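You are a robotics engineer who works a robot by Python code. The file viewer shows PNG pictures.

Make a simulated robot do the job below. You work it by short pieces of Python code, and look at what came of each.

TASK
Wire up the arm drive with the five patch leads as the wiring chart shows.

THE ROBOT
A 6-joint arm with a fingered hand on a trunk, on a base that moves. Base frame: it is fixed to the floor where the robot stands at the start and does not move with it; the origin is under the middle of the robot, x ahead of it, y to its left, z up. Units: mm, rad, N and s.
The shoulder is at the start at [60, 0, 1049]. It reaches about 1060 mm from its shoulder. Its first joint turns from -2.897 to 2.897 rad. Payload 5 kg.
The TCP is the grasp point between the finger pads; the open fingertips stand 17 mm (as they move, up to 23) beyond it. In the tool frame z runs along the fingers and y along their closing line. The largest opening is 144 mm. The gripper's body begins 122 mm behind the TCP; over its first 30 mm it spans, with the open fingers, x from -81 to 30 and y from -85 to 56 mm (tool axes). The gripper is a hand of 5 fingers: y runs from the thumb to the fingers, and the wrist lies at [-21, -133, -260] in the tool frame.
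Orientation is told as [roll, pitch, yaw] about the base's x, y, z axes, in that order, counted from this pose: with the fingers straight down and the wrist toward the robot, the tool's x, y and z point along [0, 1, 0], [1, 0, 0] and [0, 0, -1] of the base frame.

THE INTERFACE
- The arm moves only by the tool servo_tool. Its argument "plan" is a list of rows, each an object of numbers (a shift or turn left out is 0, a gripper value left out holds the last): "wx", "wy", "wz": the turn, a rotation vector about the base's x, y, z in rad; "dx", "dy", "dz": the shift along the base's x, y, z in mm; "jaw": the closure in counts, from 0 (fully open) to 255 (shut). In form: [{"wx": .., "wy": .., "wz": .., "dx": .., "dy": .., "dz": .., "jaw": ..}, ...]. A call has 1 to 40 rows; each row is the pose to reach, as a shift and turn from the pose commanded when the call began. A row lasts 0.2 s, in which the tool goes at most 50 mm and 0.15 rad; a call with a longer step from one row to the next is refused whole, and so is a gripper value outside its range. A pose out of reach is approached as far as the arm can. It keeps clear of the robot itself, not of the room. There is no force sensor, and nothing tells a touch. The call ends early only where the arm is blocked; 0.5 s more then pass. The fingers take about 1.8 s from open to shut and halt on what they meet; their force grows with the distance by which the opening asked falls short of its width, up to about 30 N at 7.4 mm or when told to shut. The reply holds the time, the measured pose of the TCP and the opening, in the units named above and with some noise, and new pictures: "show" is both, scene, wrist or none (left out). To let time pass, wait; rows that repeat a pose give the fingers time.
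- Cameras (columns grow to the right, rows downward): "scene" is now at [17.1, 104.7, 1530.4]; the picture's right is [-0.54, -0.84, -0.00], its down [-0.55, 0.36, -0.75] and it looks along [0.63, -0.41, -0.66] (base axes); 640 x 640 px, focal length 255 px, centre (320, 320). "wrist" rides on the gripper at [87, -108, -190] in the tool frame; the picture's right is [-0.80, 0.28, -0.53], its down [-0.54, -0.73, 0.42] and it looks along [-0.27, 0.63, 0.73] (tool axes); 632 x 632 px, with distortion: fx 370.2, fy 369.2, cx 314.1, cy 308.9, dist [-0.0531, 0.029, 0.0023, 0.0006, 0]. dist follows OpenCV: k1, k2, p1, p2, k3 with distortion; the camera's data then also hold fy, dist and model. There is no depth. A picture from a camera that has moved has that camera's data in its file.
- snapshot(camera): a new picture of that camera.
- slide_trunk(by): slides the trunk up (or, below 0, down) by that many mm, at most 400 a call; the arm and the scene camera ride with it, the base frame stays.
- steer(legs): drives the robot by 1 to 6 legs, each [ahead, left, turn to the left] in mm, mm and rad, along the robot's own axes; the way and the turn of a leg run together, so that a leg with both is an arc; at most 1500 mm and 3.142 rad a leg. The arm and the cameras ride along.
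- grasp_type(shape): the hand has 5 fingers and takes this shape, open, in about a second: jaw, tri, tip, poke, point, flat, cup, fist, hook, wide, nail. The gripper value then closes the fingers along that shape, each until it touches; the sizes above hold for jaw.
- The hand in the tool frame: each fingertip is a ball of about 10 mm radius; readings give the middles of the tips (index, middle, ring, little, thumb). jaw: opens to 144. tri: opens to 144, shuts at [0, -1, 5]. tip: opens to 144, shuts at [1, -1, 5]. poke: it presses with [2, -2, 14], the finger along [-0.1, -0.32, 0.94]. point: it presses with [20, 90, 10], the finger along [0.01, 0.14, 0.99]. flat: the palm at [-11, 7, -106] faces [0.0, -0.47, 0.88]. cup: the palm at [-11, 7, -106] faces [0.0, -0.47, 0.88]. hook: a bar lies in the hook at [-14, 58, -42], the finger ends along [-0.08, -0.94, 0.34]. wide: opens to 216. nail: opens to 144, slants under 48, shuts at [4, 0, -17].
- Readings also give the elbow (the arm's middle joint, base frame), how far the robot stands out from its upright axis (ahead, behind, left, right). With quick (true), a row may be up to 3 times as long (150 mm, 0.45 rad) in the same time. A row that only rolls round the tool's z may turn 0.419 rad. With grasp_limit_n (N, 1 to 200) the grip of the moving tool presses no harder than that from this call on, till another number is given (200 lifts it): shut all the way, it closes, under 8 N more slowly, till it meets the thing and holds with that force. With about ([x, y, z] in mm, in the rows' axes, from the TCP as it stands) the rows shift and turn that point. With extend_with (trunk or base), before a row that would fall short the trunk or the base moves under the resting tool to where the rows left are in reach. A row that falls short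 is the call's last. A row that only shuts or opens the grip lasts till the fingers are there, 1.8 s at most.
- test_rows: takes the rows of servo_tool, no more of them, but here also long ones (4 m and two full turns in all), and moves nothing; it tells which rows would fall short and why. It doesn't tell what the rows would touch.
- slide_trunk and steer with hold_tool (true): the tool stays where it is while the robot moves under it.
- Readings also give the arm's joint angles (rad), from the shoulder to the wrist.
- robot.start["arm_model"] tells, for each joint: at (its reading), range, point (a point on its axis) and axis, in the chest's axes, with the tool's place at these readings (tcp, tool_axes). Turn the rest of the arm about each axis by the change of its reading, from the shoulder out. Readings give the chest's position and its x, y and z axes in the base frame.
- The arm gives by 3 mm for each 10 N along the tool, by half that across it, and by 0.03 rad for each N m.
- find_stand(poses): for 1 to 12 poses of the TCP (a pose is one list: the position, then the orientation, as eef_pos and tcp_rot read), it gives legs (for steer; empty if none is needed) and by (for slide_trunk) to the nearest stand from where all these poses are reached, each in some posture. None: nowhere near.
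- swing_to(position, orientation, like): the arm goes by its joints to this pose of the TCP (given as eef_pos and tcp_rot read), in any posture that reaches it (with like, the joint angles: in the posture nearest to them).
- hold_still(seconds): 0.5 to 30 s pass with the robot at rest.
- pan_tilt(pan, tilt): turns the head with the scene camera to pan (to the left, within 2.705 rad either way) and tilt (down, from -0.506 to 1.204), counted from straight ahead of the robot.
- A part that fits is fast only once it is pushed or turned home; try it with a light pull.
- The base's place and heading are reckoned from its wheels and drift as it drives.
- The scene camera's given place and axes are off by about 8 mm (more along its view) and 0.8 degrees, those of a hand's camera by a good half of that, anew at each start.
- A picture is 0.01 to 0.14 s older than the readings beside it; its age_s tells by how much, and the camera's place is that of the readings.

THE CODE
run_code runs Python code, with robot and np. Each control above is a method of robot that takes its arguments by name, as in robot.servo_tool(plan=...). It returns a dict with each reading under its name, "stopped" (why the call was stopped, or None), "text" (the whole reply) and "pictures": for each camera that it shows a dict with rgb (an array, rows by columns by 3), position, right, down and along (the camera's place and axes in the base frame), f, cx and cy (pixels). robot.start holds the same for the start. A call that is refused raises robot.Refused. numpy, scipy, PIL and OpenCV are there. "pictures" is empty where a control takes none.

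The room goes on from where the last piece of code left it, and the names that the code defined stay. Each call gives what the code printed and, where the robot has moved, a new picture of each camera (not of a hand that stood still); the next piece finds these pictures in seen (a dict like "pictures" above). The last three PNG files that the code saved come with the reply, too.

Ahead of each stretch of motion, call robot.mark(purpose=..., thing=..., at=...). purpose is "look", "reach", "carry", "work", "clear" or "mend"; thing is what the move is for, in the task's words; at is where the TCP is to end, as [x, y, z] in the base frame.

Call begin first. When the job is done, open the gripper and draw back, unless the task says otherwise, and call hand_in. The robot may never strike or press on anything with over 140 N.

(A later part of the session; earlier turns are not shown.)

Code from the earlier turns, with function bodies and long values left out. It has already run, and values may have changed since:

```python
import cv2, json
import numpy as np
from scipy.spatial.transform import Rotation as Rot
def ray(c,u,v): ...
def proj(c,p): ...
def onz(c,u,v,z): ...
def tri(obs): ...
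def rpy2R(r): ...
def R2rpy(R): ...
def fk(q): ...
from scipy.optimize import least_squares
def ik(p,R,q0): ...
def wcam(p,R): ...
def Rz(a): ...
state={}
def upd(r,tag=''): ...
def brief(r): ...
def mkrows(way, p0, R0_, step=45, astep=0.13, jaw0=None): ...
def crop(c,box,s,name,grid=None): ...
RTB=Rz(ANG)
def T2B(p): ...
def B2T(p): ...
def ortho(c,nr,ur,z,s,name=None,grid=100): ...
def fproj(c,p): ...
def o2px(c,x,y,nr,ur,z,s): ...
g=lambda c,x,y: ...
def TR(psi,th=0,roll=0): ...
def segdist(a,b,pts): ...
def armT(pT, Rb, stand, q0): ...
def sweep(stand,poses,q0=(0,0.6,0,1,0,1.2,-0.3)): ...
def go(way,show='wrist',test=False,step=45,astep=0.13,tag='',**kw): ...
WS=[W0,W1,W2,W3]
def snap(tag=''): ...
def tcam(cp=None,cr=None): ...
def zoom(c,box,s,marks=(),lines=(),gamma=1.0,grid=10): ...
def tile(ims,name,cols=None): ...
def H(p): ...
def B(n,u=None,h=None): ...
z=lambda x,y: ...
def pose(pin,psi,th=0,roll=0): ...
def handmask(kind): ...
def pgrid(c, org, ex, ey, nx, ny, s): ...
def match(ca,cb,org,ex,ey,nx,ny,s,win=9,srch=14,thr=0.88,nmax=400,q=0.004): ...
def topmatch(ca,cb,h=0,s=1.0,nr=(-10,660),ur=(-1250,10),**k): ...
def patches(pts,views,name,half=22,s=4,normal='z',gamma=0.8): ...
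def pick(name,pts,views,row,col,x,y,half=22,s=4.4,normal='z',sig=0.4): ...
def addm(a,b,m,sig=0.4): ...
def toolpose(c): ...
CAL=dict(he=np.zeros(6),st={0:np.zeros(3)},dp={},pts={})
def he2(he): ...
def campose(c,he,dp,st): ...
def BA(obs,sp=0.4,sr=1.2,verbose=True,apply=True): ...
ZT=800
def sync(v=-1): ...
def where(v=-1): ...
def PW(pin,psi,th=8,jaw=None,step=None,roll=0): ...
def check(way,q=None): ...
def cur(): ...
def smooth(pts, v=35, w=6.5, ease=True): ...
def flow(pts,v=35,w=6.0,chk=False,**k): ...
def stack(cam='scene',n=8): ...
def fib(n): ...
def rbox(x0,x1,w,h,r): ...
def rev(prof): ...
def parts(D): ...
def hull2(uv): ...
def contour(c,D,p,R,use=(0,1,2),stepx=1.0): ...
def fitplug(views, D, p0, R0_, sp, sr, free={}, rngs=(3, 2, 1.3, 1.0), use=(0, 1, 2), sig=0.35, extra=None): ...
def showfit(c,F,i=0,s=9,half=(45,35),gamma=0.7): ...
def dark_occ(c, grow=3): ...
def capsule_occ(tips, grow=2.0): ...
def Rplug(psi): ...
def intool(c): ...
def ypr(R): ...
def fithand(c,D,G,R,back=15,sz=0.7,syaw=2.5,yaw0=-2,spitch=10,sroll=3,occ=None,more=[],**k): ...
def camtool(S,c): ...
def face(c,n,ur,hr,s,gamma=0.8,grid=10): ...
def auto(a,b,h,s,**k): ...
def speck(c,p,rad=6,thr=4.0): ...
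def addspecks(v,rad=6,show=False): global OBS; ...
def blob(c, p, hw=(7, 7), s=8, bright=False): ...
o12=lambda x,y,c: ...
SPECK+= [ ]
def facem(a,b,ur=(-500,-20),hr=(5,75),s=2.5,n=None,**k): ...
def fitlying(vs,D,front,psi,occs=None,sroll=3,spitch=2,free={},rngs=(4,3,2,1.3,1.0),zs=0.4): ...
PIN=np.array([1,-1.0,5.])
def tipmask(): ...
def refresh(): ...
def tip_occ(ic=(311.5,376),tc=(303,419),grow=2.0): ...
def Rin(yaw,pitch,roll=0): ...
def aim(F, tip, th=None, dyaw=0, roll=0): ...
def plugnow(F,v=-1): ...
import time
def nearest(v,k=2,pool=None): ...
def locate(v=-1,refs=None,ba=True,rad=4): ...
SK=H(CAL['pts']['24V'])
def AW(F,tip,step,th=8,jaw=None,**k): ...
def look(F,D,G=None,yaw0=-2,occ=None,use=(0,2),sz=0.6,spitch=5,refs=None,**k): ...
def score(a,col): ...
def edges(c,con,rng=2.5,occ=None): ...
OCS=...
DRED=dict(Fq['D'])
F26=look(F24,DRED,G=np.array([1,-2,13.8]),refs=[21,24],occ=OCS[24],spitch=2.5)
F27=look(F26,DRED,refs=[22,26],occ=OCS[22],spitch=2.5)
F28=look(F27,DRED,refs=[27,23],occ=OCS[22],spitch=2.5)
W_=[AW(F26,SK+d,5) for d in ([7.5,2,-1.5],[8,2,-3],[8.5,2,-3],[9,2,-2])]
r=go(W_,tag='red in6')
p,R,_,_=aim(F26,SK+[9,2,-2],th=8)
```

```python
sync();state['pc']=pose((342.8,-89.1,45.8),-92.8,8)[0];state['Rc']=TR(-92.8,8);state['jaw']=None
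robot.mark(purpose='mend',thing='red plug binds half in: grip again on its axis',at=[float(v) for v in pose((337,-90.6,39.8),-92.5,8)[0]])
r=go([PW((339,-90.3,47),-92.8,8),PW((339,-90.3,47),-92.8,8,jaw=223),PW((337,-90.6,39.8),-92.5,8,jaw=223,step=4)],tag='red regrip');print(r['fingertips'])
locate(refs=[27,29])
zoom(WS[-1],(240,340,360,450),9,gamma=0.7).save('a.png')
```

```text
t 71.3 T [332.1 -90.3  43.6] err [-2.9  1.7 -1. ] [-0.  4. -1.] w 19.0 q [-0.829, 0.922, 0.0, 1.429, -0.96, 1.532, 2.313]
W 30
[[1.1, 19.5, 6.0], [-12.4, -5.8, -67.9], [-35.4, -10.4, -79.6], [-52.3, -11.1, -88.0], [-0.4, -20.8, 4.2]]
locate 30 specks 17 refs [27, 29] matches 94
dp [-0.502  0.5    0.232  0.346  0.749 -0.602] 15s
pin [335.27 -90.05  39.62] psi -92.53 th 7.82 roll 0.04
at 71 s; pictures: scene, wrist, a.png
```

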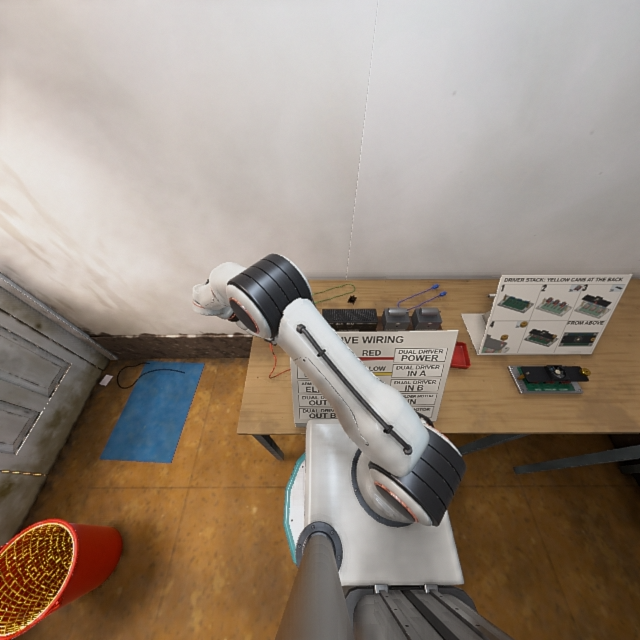

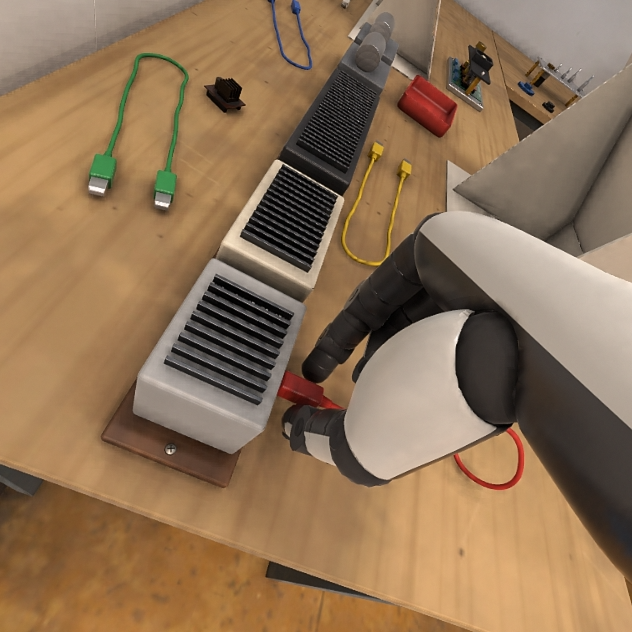

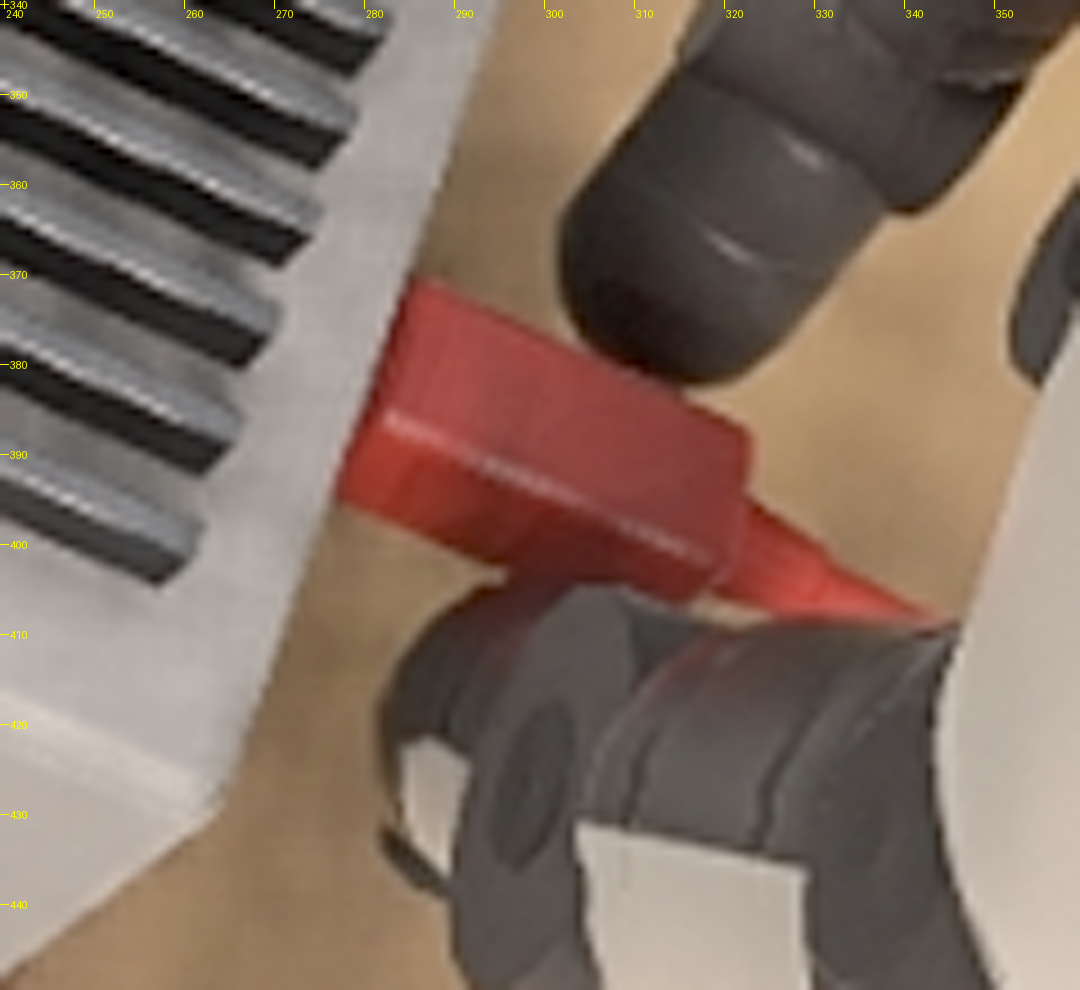

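```python
DEVS=[(-46.5,-131),(-143,-255),(-274,-484),(-514,-604),(-634,-724)]
def dev_occ(c,grow=1.5):
    m=np.zeros((632*4,632*4),np.uint8)
    for a,b in DEVS:
        for u0 in np.arange(b,a,20):
            P_=np.array([(n,u,h) for n in(359.5,425) for u in(u0,min(u0+20,a)) for h in(67,68)]);uv=fproj(c,B(P_))
            if (uv==-100).any(): continue
            cv2.fillConvexPoly(m,np.round(hull2(uv)*4+1.5).astype(np.int32),1)
    k=int(8*grow)+1;m=cv2.dilate(m,cv2.getStructuringElement(cv2.MORPH_ELLIPSE,(k,k)));return m[2::4,2::4]>0
def seated(v,D,SK,occ,gap=3,show=True,sang=2,use=(0,2)):
    c=WS[v];F=fitplug([(c,occ|dev_occ(c,2.5))],D,B(SK-[gap,0,0]),Rplug(-90),[6,0.3,0.3],[8,sang,sang],use=use,rngs=(5,3,2,1.3,1))
    X=RTB.T@F['R'];print('front',H(F['p']).round(2),'gap %.2f +- %.2f'%(SK[0]-H(F['p'])[0],F['sd'][0]),'heading %.1f pitch %.1f roll %.1f'%tuple(np.degrees([np.arctan2(X[1,0],X[0,0]),np.arcsin(X[2,0]),np.arcsin(X[2,1])])),'n',F['n'])
    if show: showfit(c,F,0,s=9).save('a.png')
    return F
SK=H(CAL['pts']['24V']);print(SK)
Fs=seated(30,DRED,SK,tip_occ((315,368),(300,427)))
```

```text
[359.659 -88.676  39.81 ]
front [355.51 -88.77  39.86] gap 4.15 +- 0.33 heading 0.4 pitch -0.0 roll -0.0 n 59
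at 71 s; pictures: a.png
```

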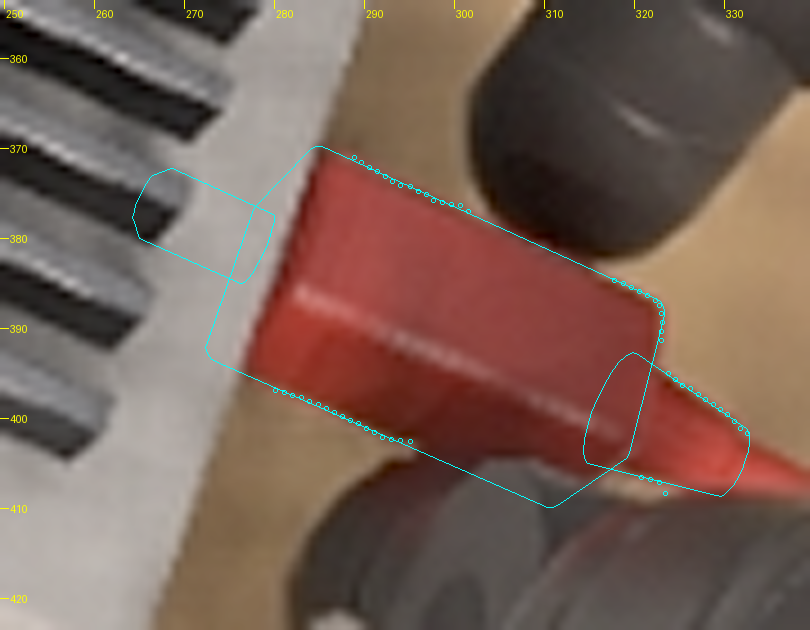

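```python
sync();state['jaw']=None
robot.mark(purpose='work',thing='push red plug home in POWER UNIT 24 V',at=[float(v) for v in pose((342,-90.3,39.8),-92.5,8)[0]])
r=go([PW((336,-90.3,39.8),-92.5,8,jaw=223),PW((336,-90.3,39.8),-92.5,8,jaw=255),PW((336,-90.3,39.8),-92.5,8,jaw=255),PW((343,-90.3,39.8),-92.5,8,jaw=255,step=1.8)],tag='red home');print(r['fingertips'])
locate(refs=[29,30])
Fs=seated(-1,DRED,SK,tip_occ((311,374),(302,420)),gap=1)
```

```text
t 73.6 T [336.1 -91.8  43.9] err [-5.2  0.4 -0.7] [-4.  3. -4.] w 7.9 q [-0.822, 0.932, 0.0, 1.412, -0.965, 1.539, 2.307]
W 31
[[2.5, 11.7, 5.8], [-12.4, -3.2, -83.0], [-35.6, -6.9, -92.9], [-52.1, -7.8, -100.0], [-3.5, -14.6, 3.1]]
locate 31 specks 16 refs [29, 30] matches 140
dp [-0.214 -0.431 -0.279 -0.24  -0.52  -1.251] 22s
pin [339.34 -91.04  38.96] psi -92.75 th 7.99 roll 0.19
front [356.37 -89.05  40.01] gap 3.29 +- 0.32 heading 4.8 pitch -2.7 roll -3.4 n 26
at 74 s; pictures: scene, wrist, a.png
```

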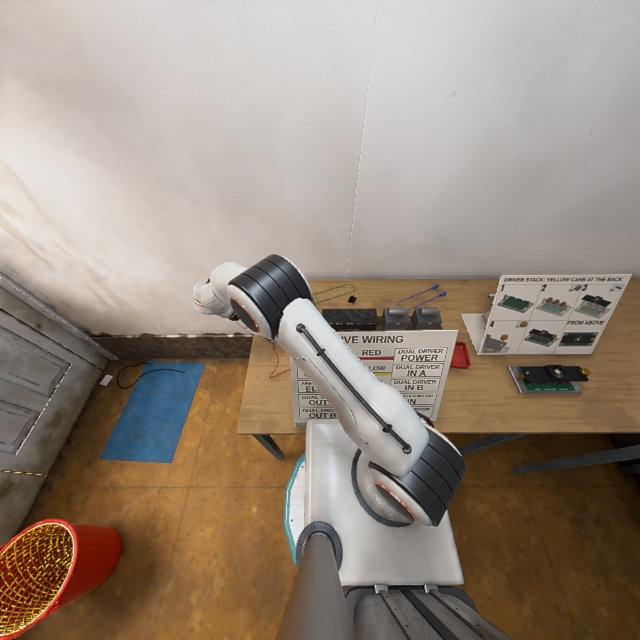

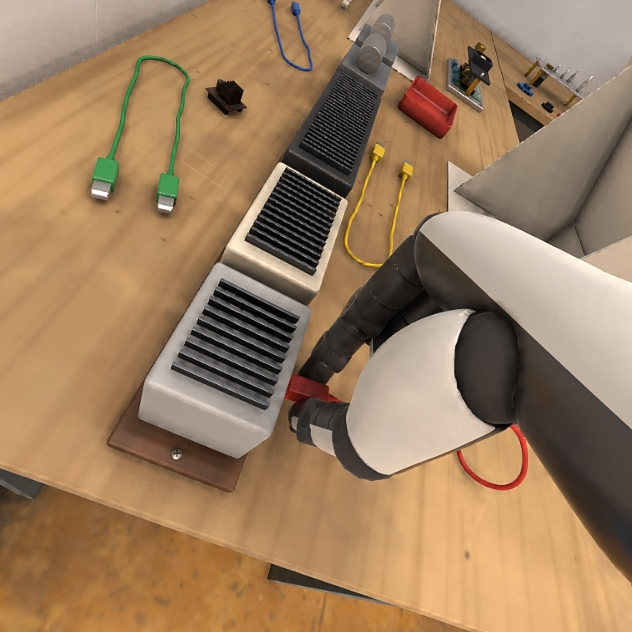

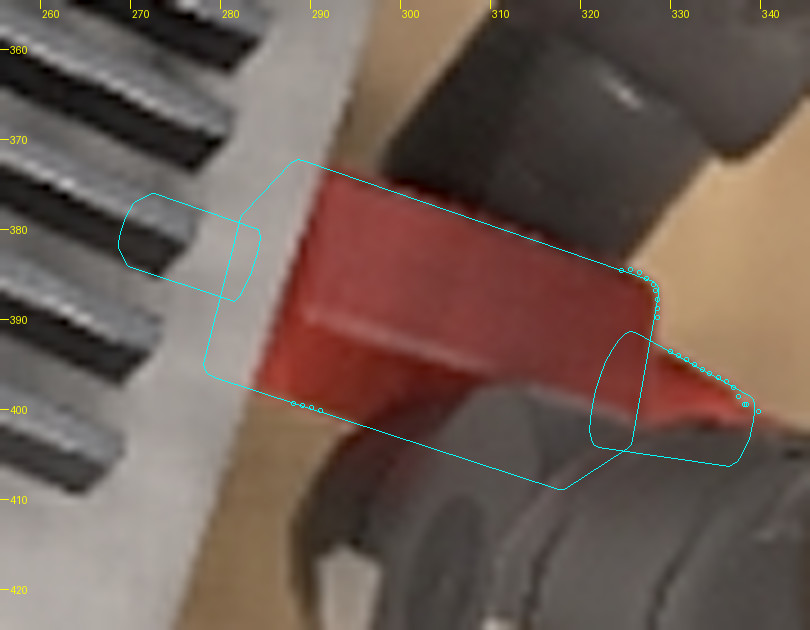

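```python
r=go([PW((339.5,-90.3,39.8),-92.5,8,jaw=255),PW((339.5,-90.3,39.8),-92.5,8,jaw=221)],tag='red rel') if state.update(jaw=None) is None else None
locate(refs=[30,31])
Fs=seated(-1,DRED,SK,tip_occ((315,368),(300,427)))
```

```text
t 75.1 T [337.7 -90.8  44.7] err [0.  0.4 0.1] [-2. -3. -2.] w 21.3 q [-0.824, 0.927, 0.0, 1.419, -0.967, 1.532, 2.314]
W 32
locate 32 specks 2 refs [30, 31] matches 28
dp [ 1.659 -1.005  1.253 -1.417 -1.011  1.177] 19s
pin [340.65 -90.17  39.32] psi -92.53 th 8.39 roll 0.14
front [355.66 -89.    39.98] gap 4.00 +- 0.31 heading 3.2 pitch -2.0 roll 0.1 n 48
at 75 s; pictures: scene, wrist, a.png
```

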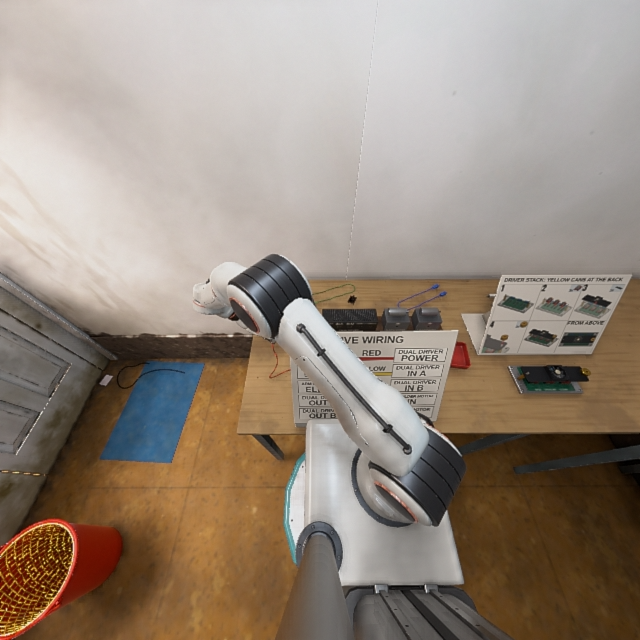

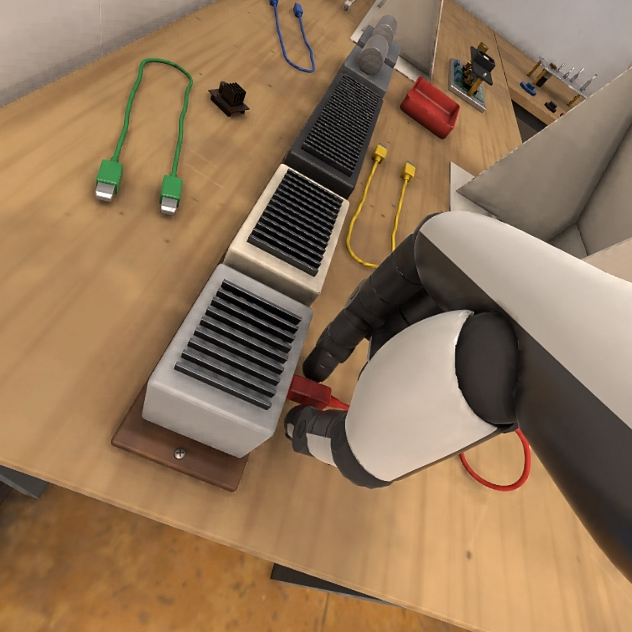

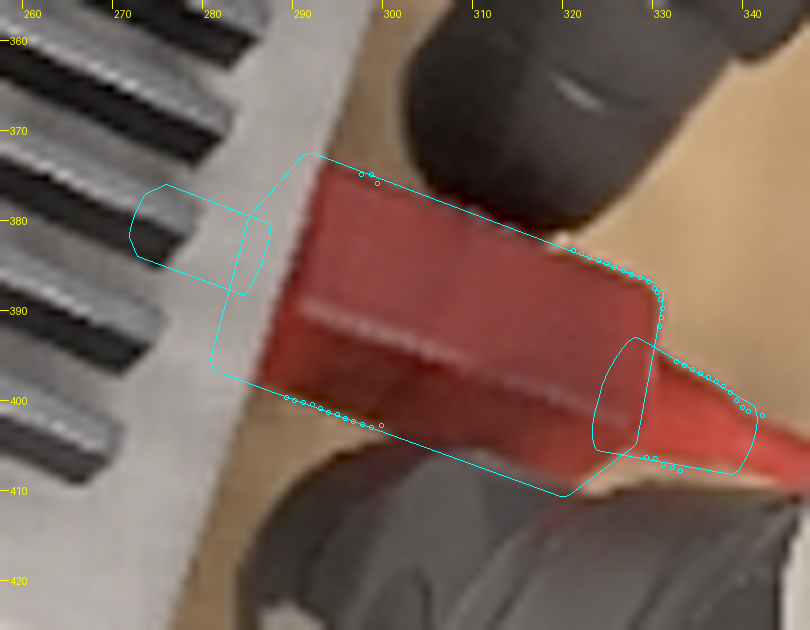

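```python
c=snap('red rel b');locate(refs=[30,31],rad=6)
Fs=seated(-1,DRED,SK,tip_occ((315,368),(300,427)))
sync();state['jaw']=None
robot.mark(purpose='work',thing='light pull on the red plug in POWER UNIT 24 V',at=[float(v) for v in pose((337,-90.3,39.8),-92.5,8)[0]])
r=go([PW((339.5,-90.3,39.8),-92.5,8,jaw=255),PW((339.5,-90.3,39.8),-92.5,8,jaw=255),PW((336.5,-90.3,39.8),-92.5,8,jaw=255,step=1.5)],tag='red pull',grasp_limit_n=9);print(r['fingertips'])
locate(refs=[30,33],rad=6)
Fs=seated(-1,DRED,SK,tip_occ((311,374),(302,420)))
```

```text
W 33
locate 33 specks 13 refs [30, 31] matches 38
dp [ 1.639 -1.022  1.277 -0.104 -0.427  0.758] 45s
pin [340.63 -90.18  39.35] psi -92.55 th 8.34 roll 0.07
front [355.65 -89.    39.98] gap 4.01 +- 0.31 heading 3.2 pitch -2.2 roll -0.1 n 49
t 76.4 T [335.  -89.5  44.9] err [0.6 1.7 0.3] [7. 2. 0.] w 8.6 q [-0.824, 0.918, 0.0, 1.429, -0.955, 1.524, 2.309]
W 34
[[1.4, 12.7, 5.8], [-13.1, -4.9, -72.9], [-35.0, -10.6, -83.9], [-52.5, -11.0, -92.7], [0.7, -15.8, 3.4]]
locate 34 specks 13 refs [30, 33] matches 128
dp [-0.393  0.58  -0.773 -0.29   0.882  0.155] 57s
pin [337.6  -90.17  40.55] psi -92.48 th 7.73 roll -0.38
front [355.39 -89.19  40.08] gap 4.27 +- 0.32 heading 4.4 pitch -2.3 roll -3.4 n 26
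at 76 s; pictures: scene, wrist, a.png
```

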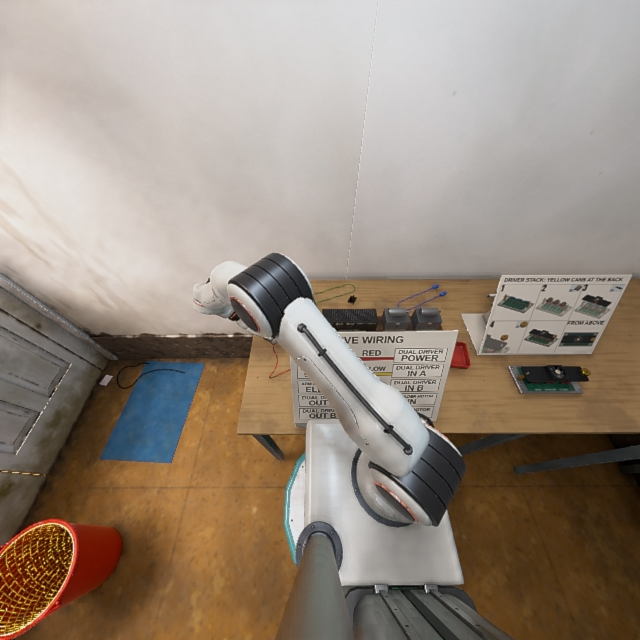

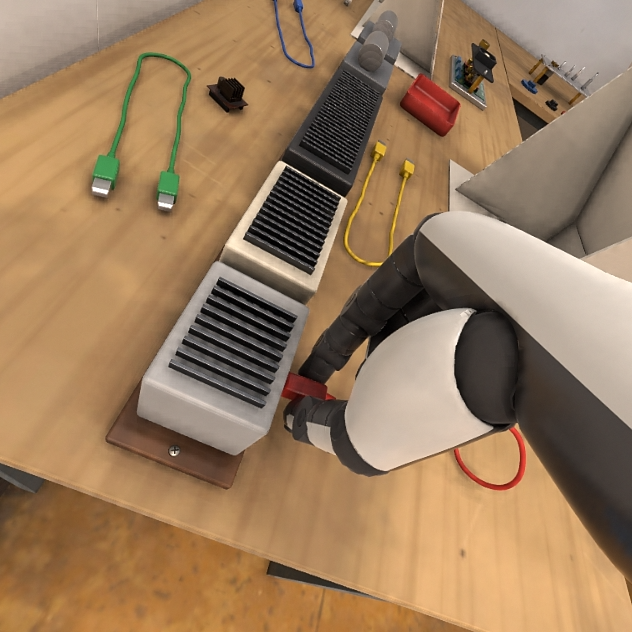

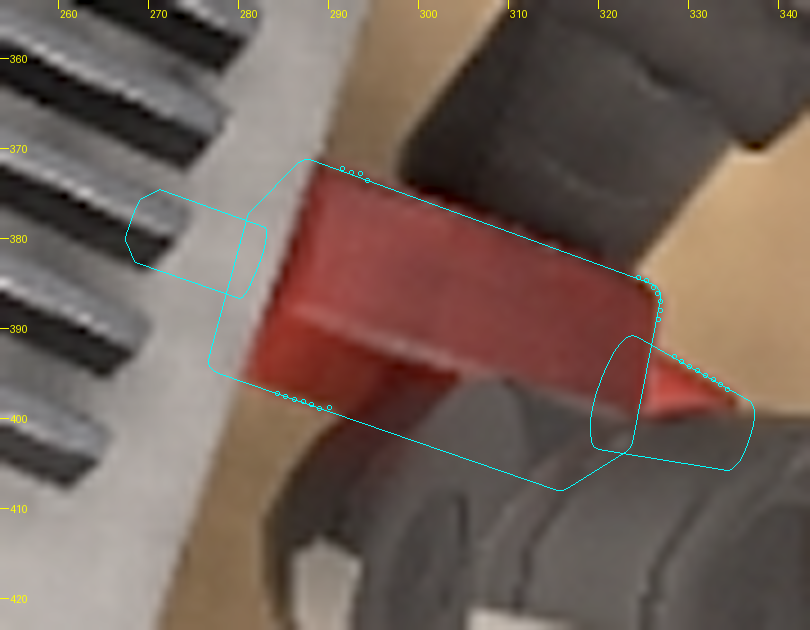

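```python
# freeze the map; from now on each picture is placed against it alone
def pnp(v,obs,sp=0.7,sr=2.0):
    c=WS[v];X=np.array([o[0] for o in obs]);UV=np.array([o[1] for o in obs]);SG=np.array([o[2] for o in obs])
    def f(x):
        d,_,_=campose(c,CAL['he'],x,np.zeros(3));res=(fproj(d,X)-UV)/SG[:,None];e=np.linalg.norm(res,axis=1,keepdims=True)
        return np.r_[(res*np.sqrt(np.log1p(e**2/2)*2)/np.maximum(e,1e-9)).ravel(),(x-DRIFT)/[sp,sp,sp,sr,sr,sr]]
    s=least_squares(f,CAL['dp'].get(v,DRIFT.copy()),method='lm');CAL['dp'][v]=s.x;refresh()
    e=np.linalg.norm(fproj(WS[v],X)-UV,axis=1);return np.median(e),np.sqrt(np.diag(np.linalg.inv(s.jac.T@s.jac)))
DRIFT=np.zeros(6)
def specks(v,rad):
    out=[]
    for k,sp in enumerate(SPECK):
        nme='sp%d'%k
        if nme in CAL['pts']:
            o=speck(WS[v],H(CAL['pts'][nme]),rad)
            if o is not None: out.append((CAL['pts'][nme],o[0],0.25 if o[2]>0.035 else 0.4))
    return out
TOPH=74.0
def locate(v=-1,refs=None,rad=6,sp=0.7,sr=2.0,quiet=False):
    refresh();v=v%len(WS);refs=nearest(v) if refs is None else refs;u=H(WS[v]['tp'])[1]
    for it in range(2):
        obs=specks(v,rad if it==0 else 3);n=len(obs)
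        if it or n<5:
            for a in refs:
                for h,s,kw in [(CAL['zt']-ZT,1.2,dict(nr=(150,660),ur=(u-450,min(u+200,20)),srch=5,nmax=60)),(TOPH,2.0,dict(nr=(335,460),ur=(u-230,min(u+200,-20)),srch=6,win=10,nmax=40))]:
                    far=np.linalg.norm(WS[a]['position']-WS[v]['position'])
                    for ua,ub,sc in topmatch(WS[a],WS[v],h=h,s=s,**kw): obs.append((onz(WS[a],*ua,ZT+h),ub,0.6+far/25))
        if len(obs)>=3: m,sd=pnp(v,obs,sp,sr)
        else: m,sd=None,None
    if not quiet: print('locate',v,'specks',n,'obs',len(obs),'med',None if m is None else round(float(m),2),'dp',CAL['dp'].get(v),'sd',sd);where(v)
hs=np.array([H(p) for k,p in CAL['pts'].items() if k.startswith('a')]);m=(hs[:,0]>360)&(hs[:,0]<430)&(hs[:,2]>60)&(hs[:,2]<85);print(np.percentile(hs[m,2],[25,50,75]));TOPH=float(np.median(hs[m,2]))
sync();state['jaw']=None
robot.mark(purpose='work',thing='push red plug home in POWER UNIT 24 V',at=[float(v) for v in pose((342,-88,39.8),-92.5,8)[0]])
r=go([PW(p,-91,8,jaw=255,step=5) for p in [(338.5,-88.5,39.8),(341,-88,39.8),(343,-87.3,39.8),(344,-87.3,41),(344.5,-88.3,40),(345,-87.3,38.6),(345,-87.6,39.8),(345,-87.6,39.8)]],tag='red home2',grasp_limit_n=20);print(r['fingertips'])
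t=time.time();locate(refs=[31,34]);print(time.time()-t)
Fs=seated(-1,DRED,SK,tip_occ((311,374),(302,420)),gap=1.5)
```

```text
[73.493 73.974 74.279]
t 78.3 T [337.2 -90.4  44.4] err [-6.3 -0.7 -0.2] [-1.  4. -6.] w 7.3 q [-0.826, 0.927, 0.0, 1.421, -0.969, 1.527, 2.297]
W 35
[[1.1, 13.9, 5.9], [-12.3, -3.0, -83.2], [-35.2, -7.1, -92.5], [-51.8, -7.7, -100.1], [-0.1, -14.3, 4.2]]
locate 35 specks 16 obs 186 med 0.54 dp [ 1.538  0.386  0.224  1.261 -0.689 -0.446] sd [0.058 0.134 0.178 0.369 0.575 0.259]
pin [339.7  -88.96  39.53] psi -91.33 th 7.77 roll 0.07
0.8424434661865234
front [355.99 -88.94  39.95] gap 3.67 +- 0.33 heading 3.6 pitch -2.0 roll -1.6 n 22
at 78 s; pictures: scene, wrist, a.png
```

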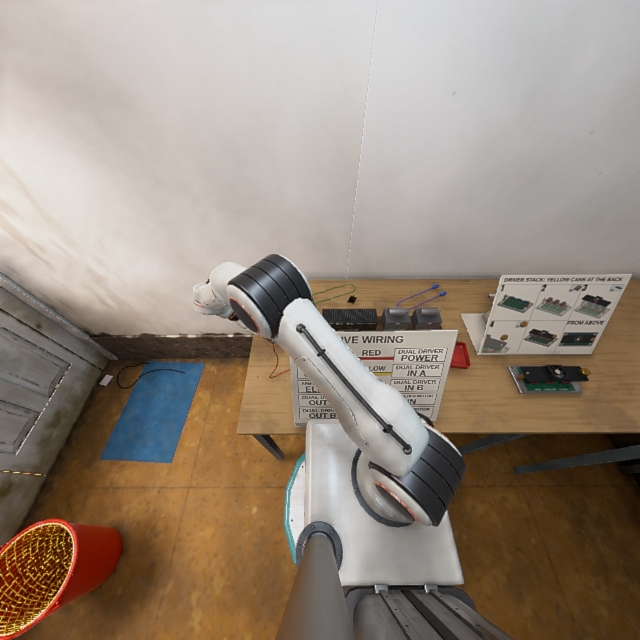

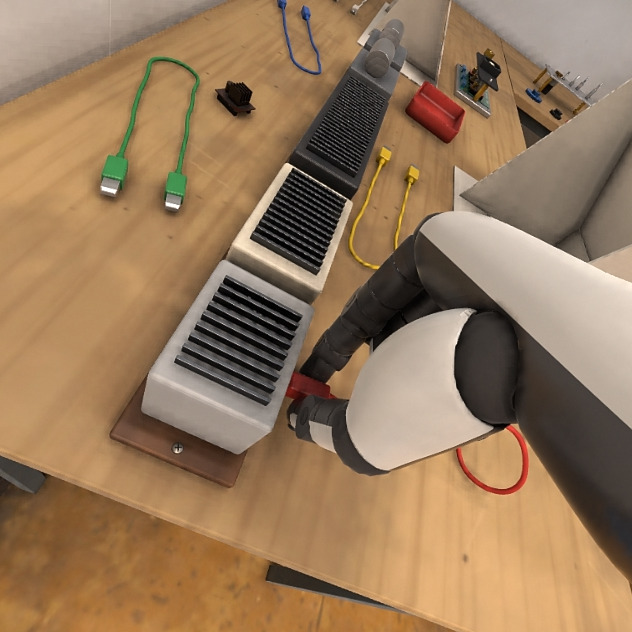

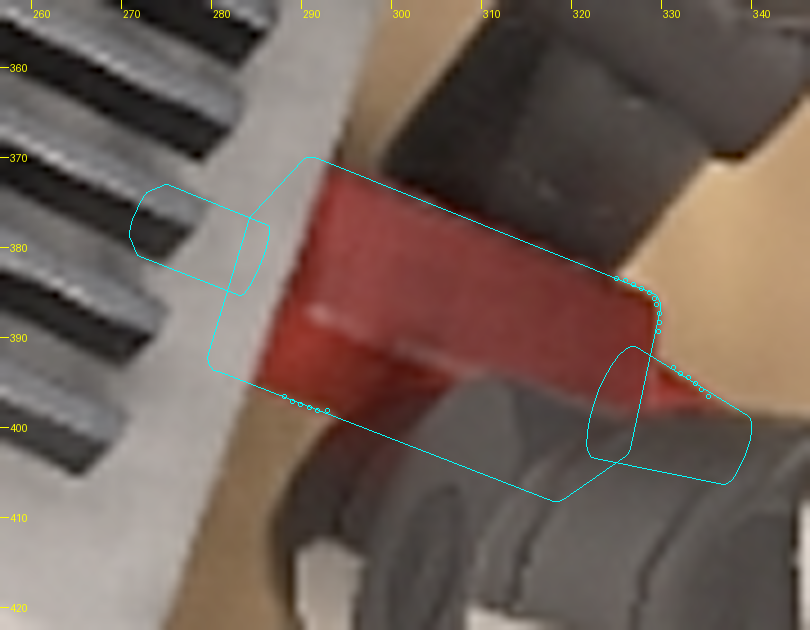

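```python
state['jaw']=None
robot.mark(purpose='clear',thing='red plug in POWER UNIT 24 V',at=[float(v) for v in pose((295,-100,75),-90,8)[0]])
r=go([PW((340,-89.3,39.8),-91,8,jaw=255),PW((340,-89.3,39.8),-91,8,jaw=212),PW((334,-89.3,65),-91,8,step=15),PW((295,-100,75),-90,8,step=25)],tag='red clear')
locate(refs=[16,14])
zoom(WS[-1],(200,330,320,440),10,gamma=0.7).save('b.png')
Fs=seated(-1,DRED,SK,tip_occ((317,364),(297,430)),gap=3.5)
```

```text
t 81.0 T [ 291.1 -102.7   80.9] err [-2.5 -1.3  1.1] [-5. -1. -1.] w 23.8 q [-0.874, 0.761, 0.0, 1.623, -0.955, 1.496, 2.351]
W 36
locate 36 specks 18 obs 105 med 0.57 dp [-0.502  0.244 -0.413 -0.315 -0.063  0.282] sd [0.158 0.192 0.301 0.486 0.651 0.342]
pin [ 293.94 -102.27   75.77] psi -90.09 th 8.23 roll 0.20
front [355.05 -88.91  39.78] gap 4.61 +- 0.15 heading 4.7 pitch -0.3 roll 0.4 n 123
at 81 s; pictures: scene, wrist, b.png, a.png
```

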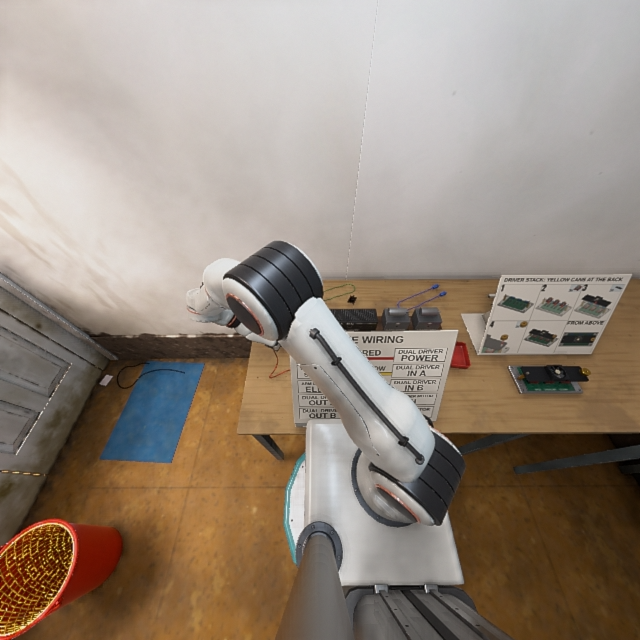

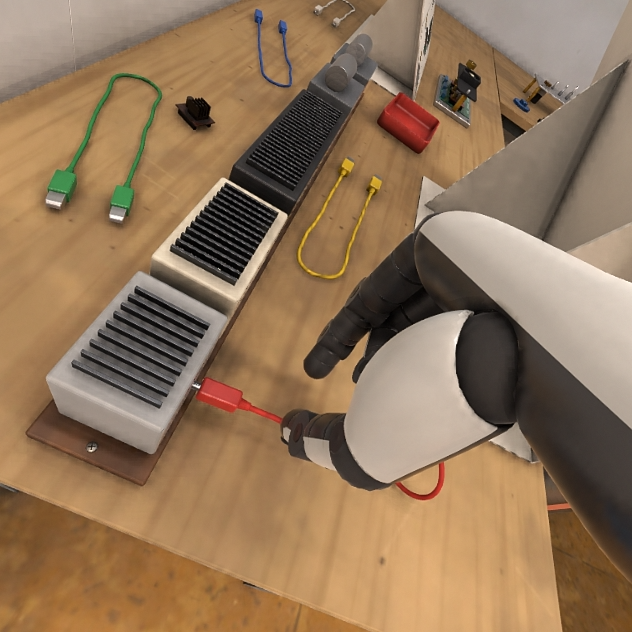

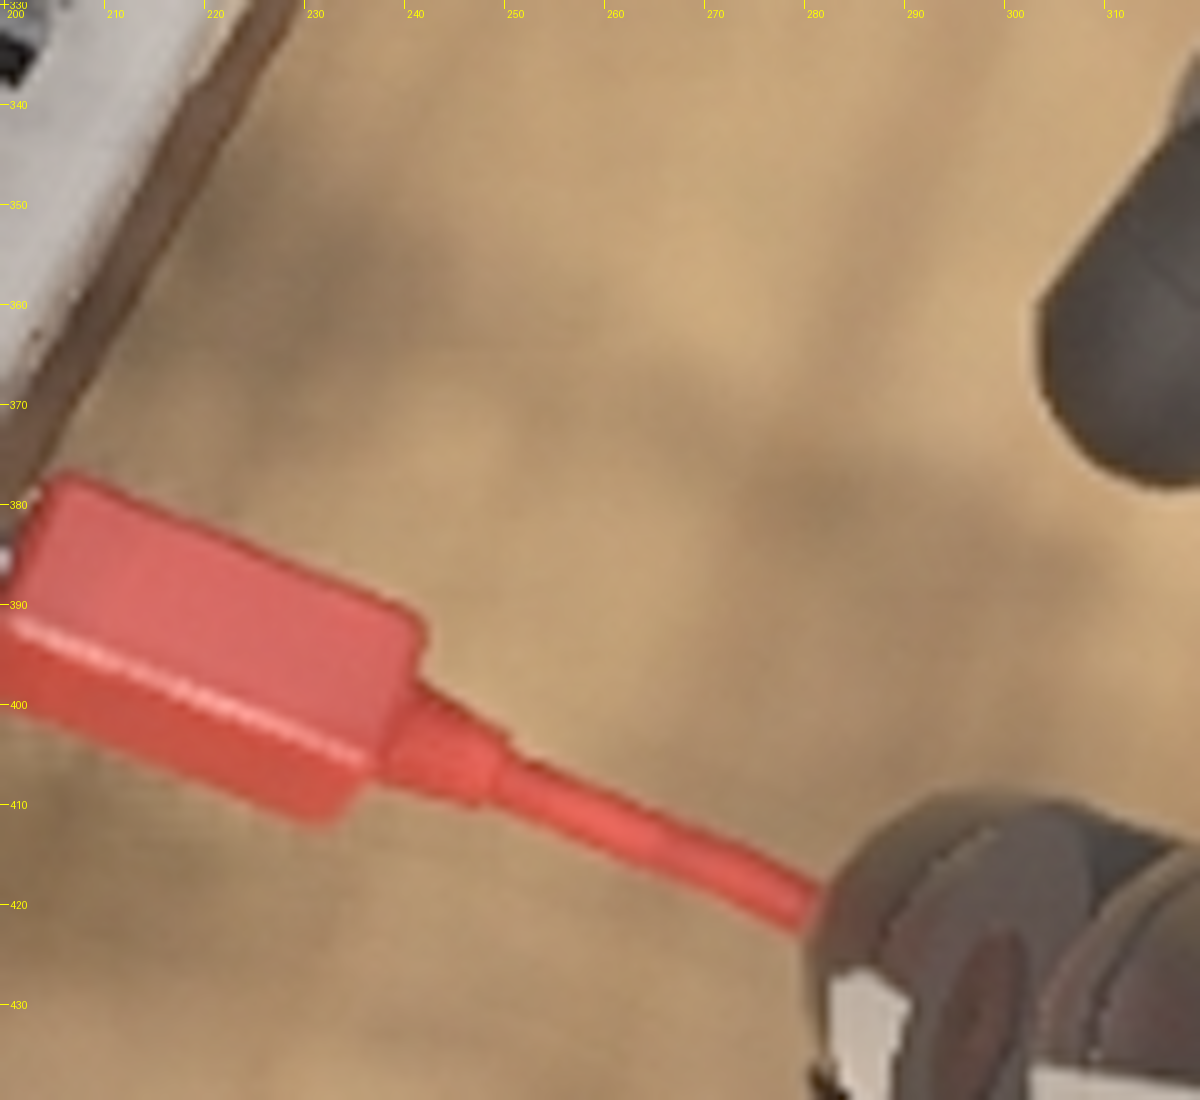

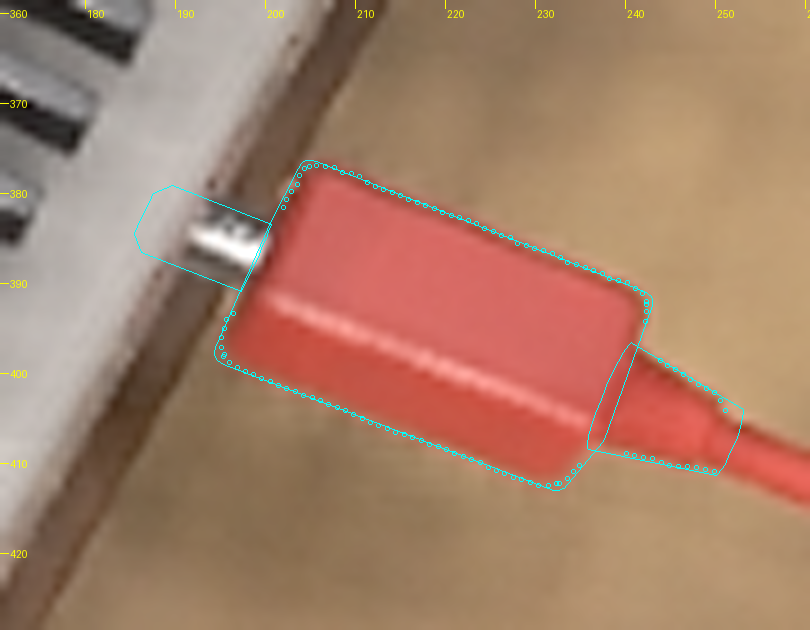

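```python
sync();state['jaw']=None
robot.mark(purpose='mend',thing='red plug wedged in POWER UNIT 24 V: straighten and push home',at=[float(v) for v in pose((337,-88,39.8),-94,8)[0]])
r=go([PW((333,-91,62),-93,8,step=25),PW((337,-90.5,40),-93,8,step=12),PW((337,-90.5,40),-93,8,jaw=255),PW((337,-90.5,40),-93,8,jaw=255),PW((337,-86,40),-97,8,jaw=255,step=2)],tag='red unwedge',grasp_limit_n=8);print(r['fingertips'])
locate(refs=[34,31])
Fs=seated(-1,DRED,SK,tip_occ((311,374),(302,420)),gap=4,sang=3)
```

```text
t 84.4 T [334.  -84.7  44.8] err [-0.8  2.3 -0. ] [ 3.  4. -3.] w 8.3 q [-0.824, 0.955, 0.0, 1.361, -0.941, 1.6, 2.318]
W 37
[[0.3, 13.2, 5.4], [-11.9, -3.7, -82.9], [-36.2, -7.0, -92.0], [-52.3, -7.7, -100.6], [1.1, -16.5, 3.9]]
locate 37 specks 14 obs 172 med 0.43 dp [ 0.345 -0.365 -0.394 -0.487 -0.442  0.123] sd [0.07  0.139 0.2   0.429 0.62  0.3  ]
pin [336.24 -84.52  39.93] psi -97.12 th 7.87 roll -0.14
front [358.52 -88.17  39.57] gap 1.14 +- 0.75 heading -5.8 pitch 1.7 roll 4.4 n 21
at 84 s; pictures: scene, wrist, a.png
```

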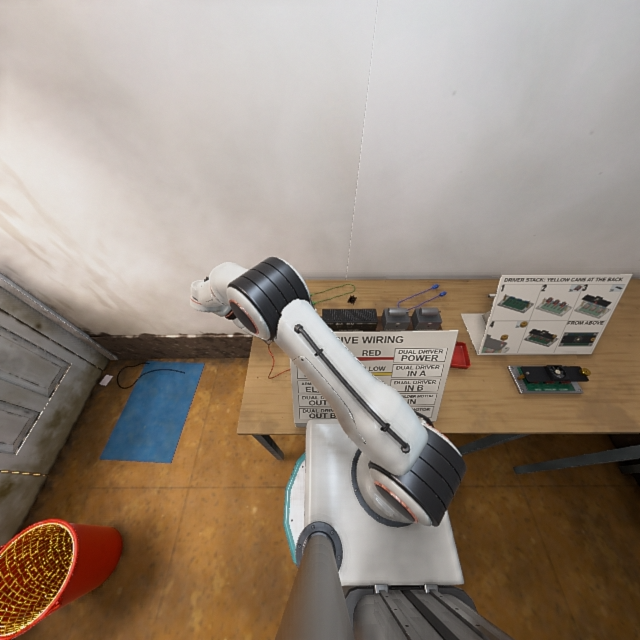

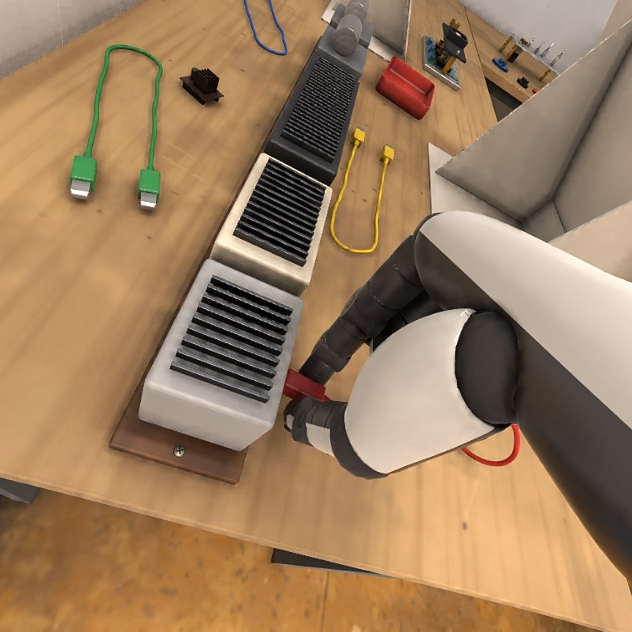

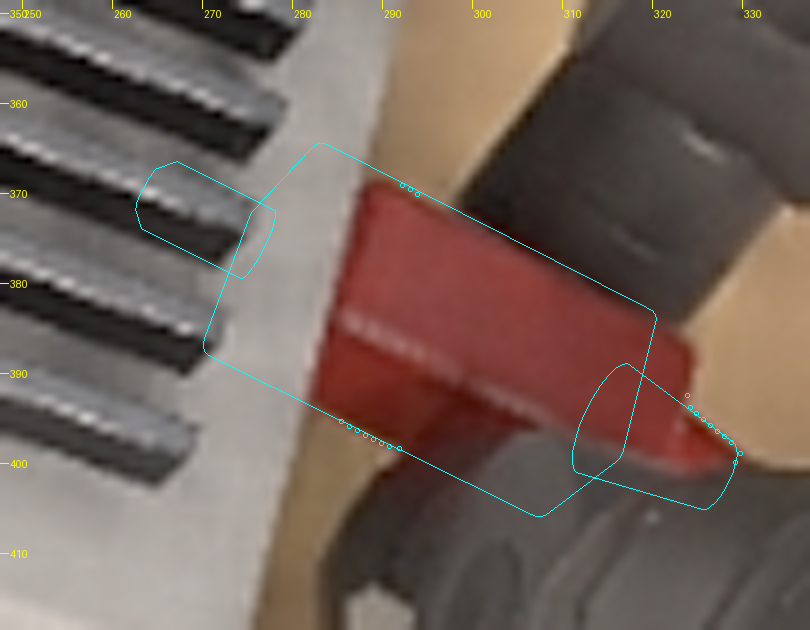

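```python
def seated(v,D,SK,occ,gap=3,show=True,sang=2,use=(0,2),hd=0,pt=0,rngs=(4,3,2,1.3,1),spos=0.3):
    c=WS[v];Rr=Rplug(-90+hd)@Rot.from_rotvec([0,-np.radians(pt),0]).as_matrix()
    F=fitplug([(c,occ|dev_occ(c,2.5))],D,B(SK)-gap*Rr[:,0],Rr,[6,spos,spos],[5,sang,sang],use=use,rngs=rngs)
    X=RTB.T@F['R'];print('front',H(F['p']).round(2),'gap %.2f +- %.2f'%(SK[0]-H(F['p'])[0],F['sd'][0]),'heading %.1f pitch %.1f roll %.1f'%tuple(np.degrees([np.arctan2(X[1,0],X[0,0]),np.arcsin(X[2,0]),np.arcsin(X[2,1])])),'n',F['n'],'cost %.0f'%F['cost'])
    F['gap']=SK[0]-H(F['p'])[0];Rt=c['tR'].T@F['R'];pt_=c['tR'].T@(F['p']-c['tp']);s=(pt_[0]-1)/Rt[0,0];print('in tool: axis at x=1',(pt_-s*Rt[:,0]).round(2),'back %.1f'%s,'ypr',ypr(Rt).round(1))
    if show: showfit(c,F,0,s=9).save('a.png')
    return F
for v,hd in ((31,4),(34,4),(35,4),(37,-6)): Fs=seated(v,DRED,SK,tip_occ((311,374),(302,420),grow=1),gap=4.2,sang=2,hd=hd,rngs=(2,1.5,1))
```

```text
front [355.93 -89.14  39.9 ] gap 3.73 +- 0.34 heading 5.6 pitch -0.6 roll -1.7 n 31 cost 6
in tool: axis at x=1 [ 1.   -1.19  3.64] back 17.1 ypr [-8.4  8.6 -1.6]
front [355.05 -89.31  39.95] gap 4.60 +- 0.33 heading 5.3 pitch -0.5 roll -2.9 n 29 cost 5
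in tool: axis at x=1 [ 1.   -0.24  5.44] back 17.5 ypr [-7.8  8.3 -3.3]
front [355.68 -89.04  39.85] gap 3.98 +- 0.36 heading 4.6 pitch -0.2 roll -0.9 n 23 cost 3
in tool: axis at x=1 [1.   0.37 4.63] back 16.1 ypr [-5.9  7.9 -0.9]
front [355.16 -87.82  39.61] gap 4.50 +- 0.30 heading -7.8 pitch 0.9 roll 0.7 n 27 cost 4
in tool: axis at x=1 [ 1.   -0.29  5.61] back 19.1 ypr [0.6 7.  0.6]
at 84 s; pictures: a.png
```

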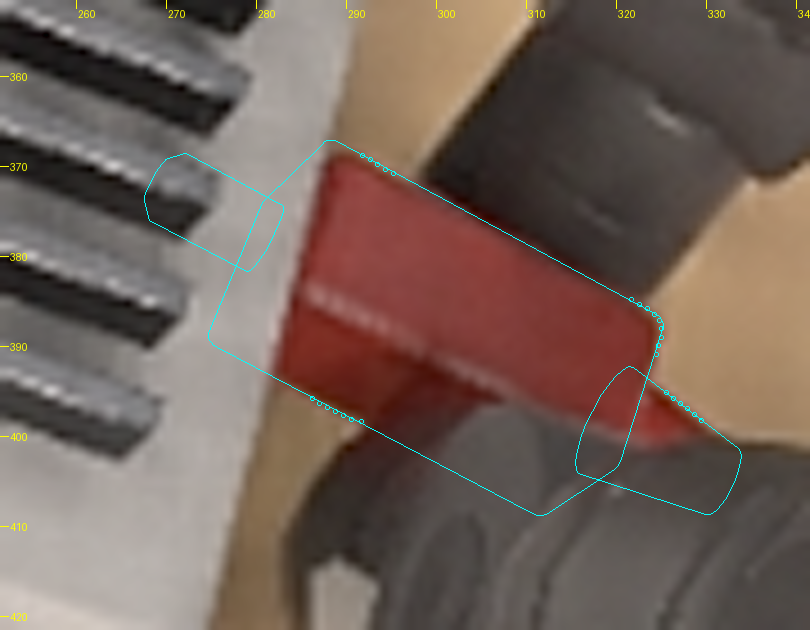

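```python
sync();state['jaw']=255
r=go([PW((336.2,-87.7,39.7),-94,8,step=2),PW((336.2,-87.7,39.7),-94,8),PW((340.5,-87.6,39.7),-94,8,step=1.1)],tag='red gentle');print(r['fingertips'])
locate(refs=[34,35])
Fs=seated(-1,DRED,SK,tip_occ((311,374),(302,420),grow=1),gap=3,sang=2,hd=0,rngs=(3,2,1.5,1))
```

```text
t 86.0 T [336.6 -88.2  43.8] err [-2.   0.7 -0.7] [ 0.  6. -3.] w 8.2 q [-0.822, 0.941, 0.0, 1.393, -0.955, 1.562, 2.306]
W 38
[[0.3, 13.2, 5.4], [-12.2, -3.0, -83.0], [-35.1, -6.0, -92.1], [-52.8, -6.7, -100.4], [-2.2, -16.0, 3.6]]
locate 38 specks 13 obs 186 med 0.57 dp [-0.533 -0.195 -0.878 -1.042 -1.812  0.835] sd [0.069 0.142 0.2   0.435 0.665 0.333]
pin [338.76 -88.12  39.06] psi -94.25 th 7.85 roll -0.02
front [355.79 -88.55  39.75] gap 3.87 +- 0.34 heading -1.7 pitch 1.0 roll 1.0 n 27 cost 3
in tool: axis at x=1 [ 1.   -1.07  4.6 ] back 17.1 ypr [-2.6  6.9  1. ]
at 86 s; pictures: scene, wrist, a.png
```

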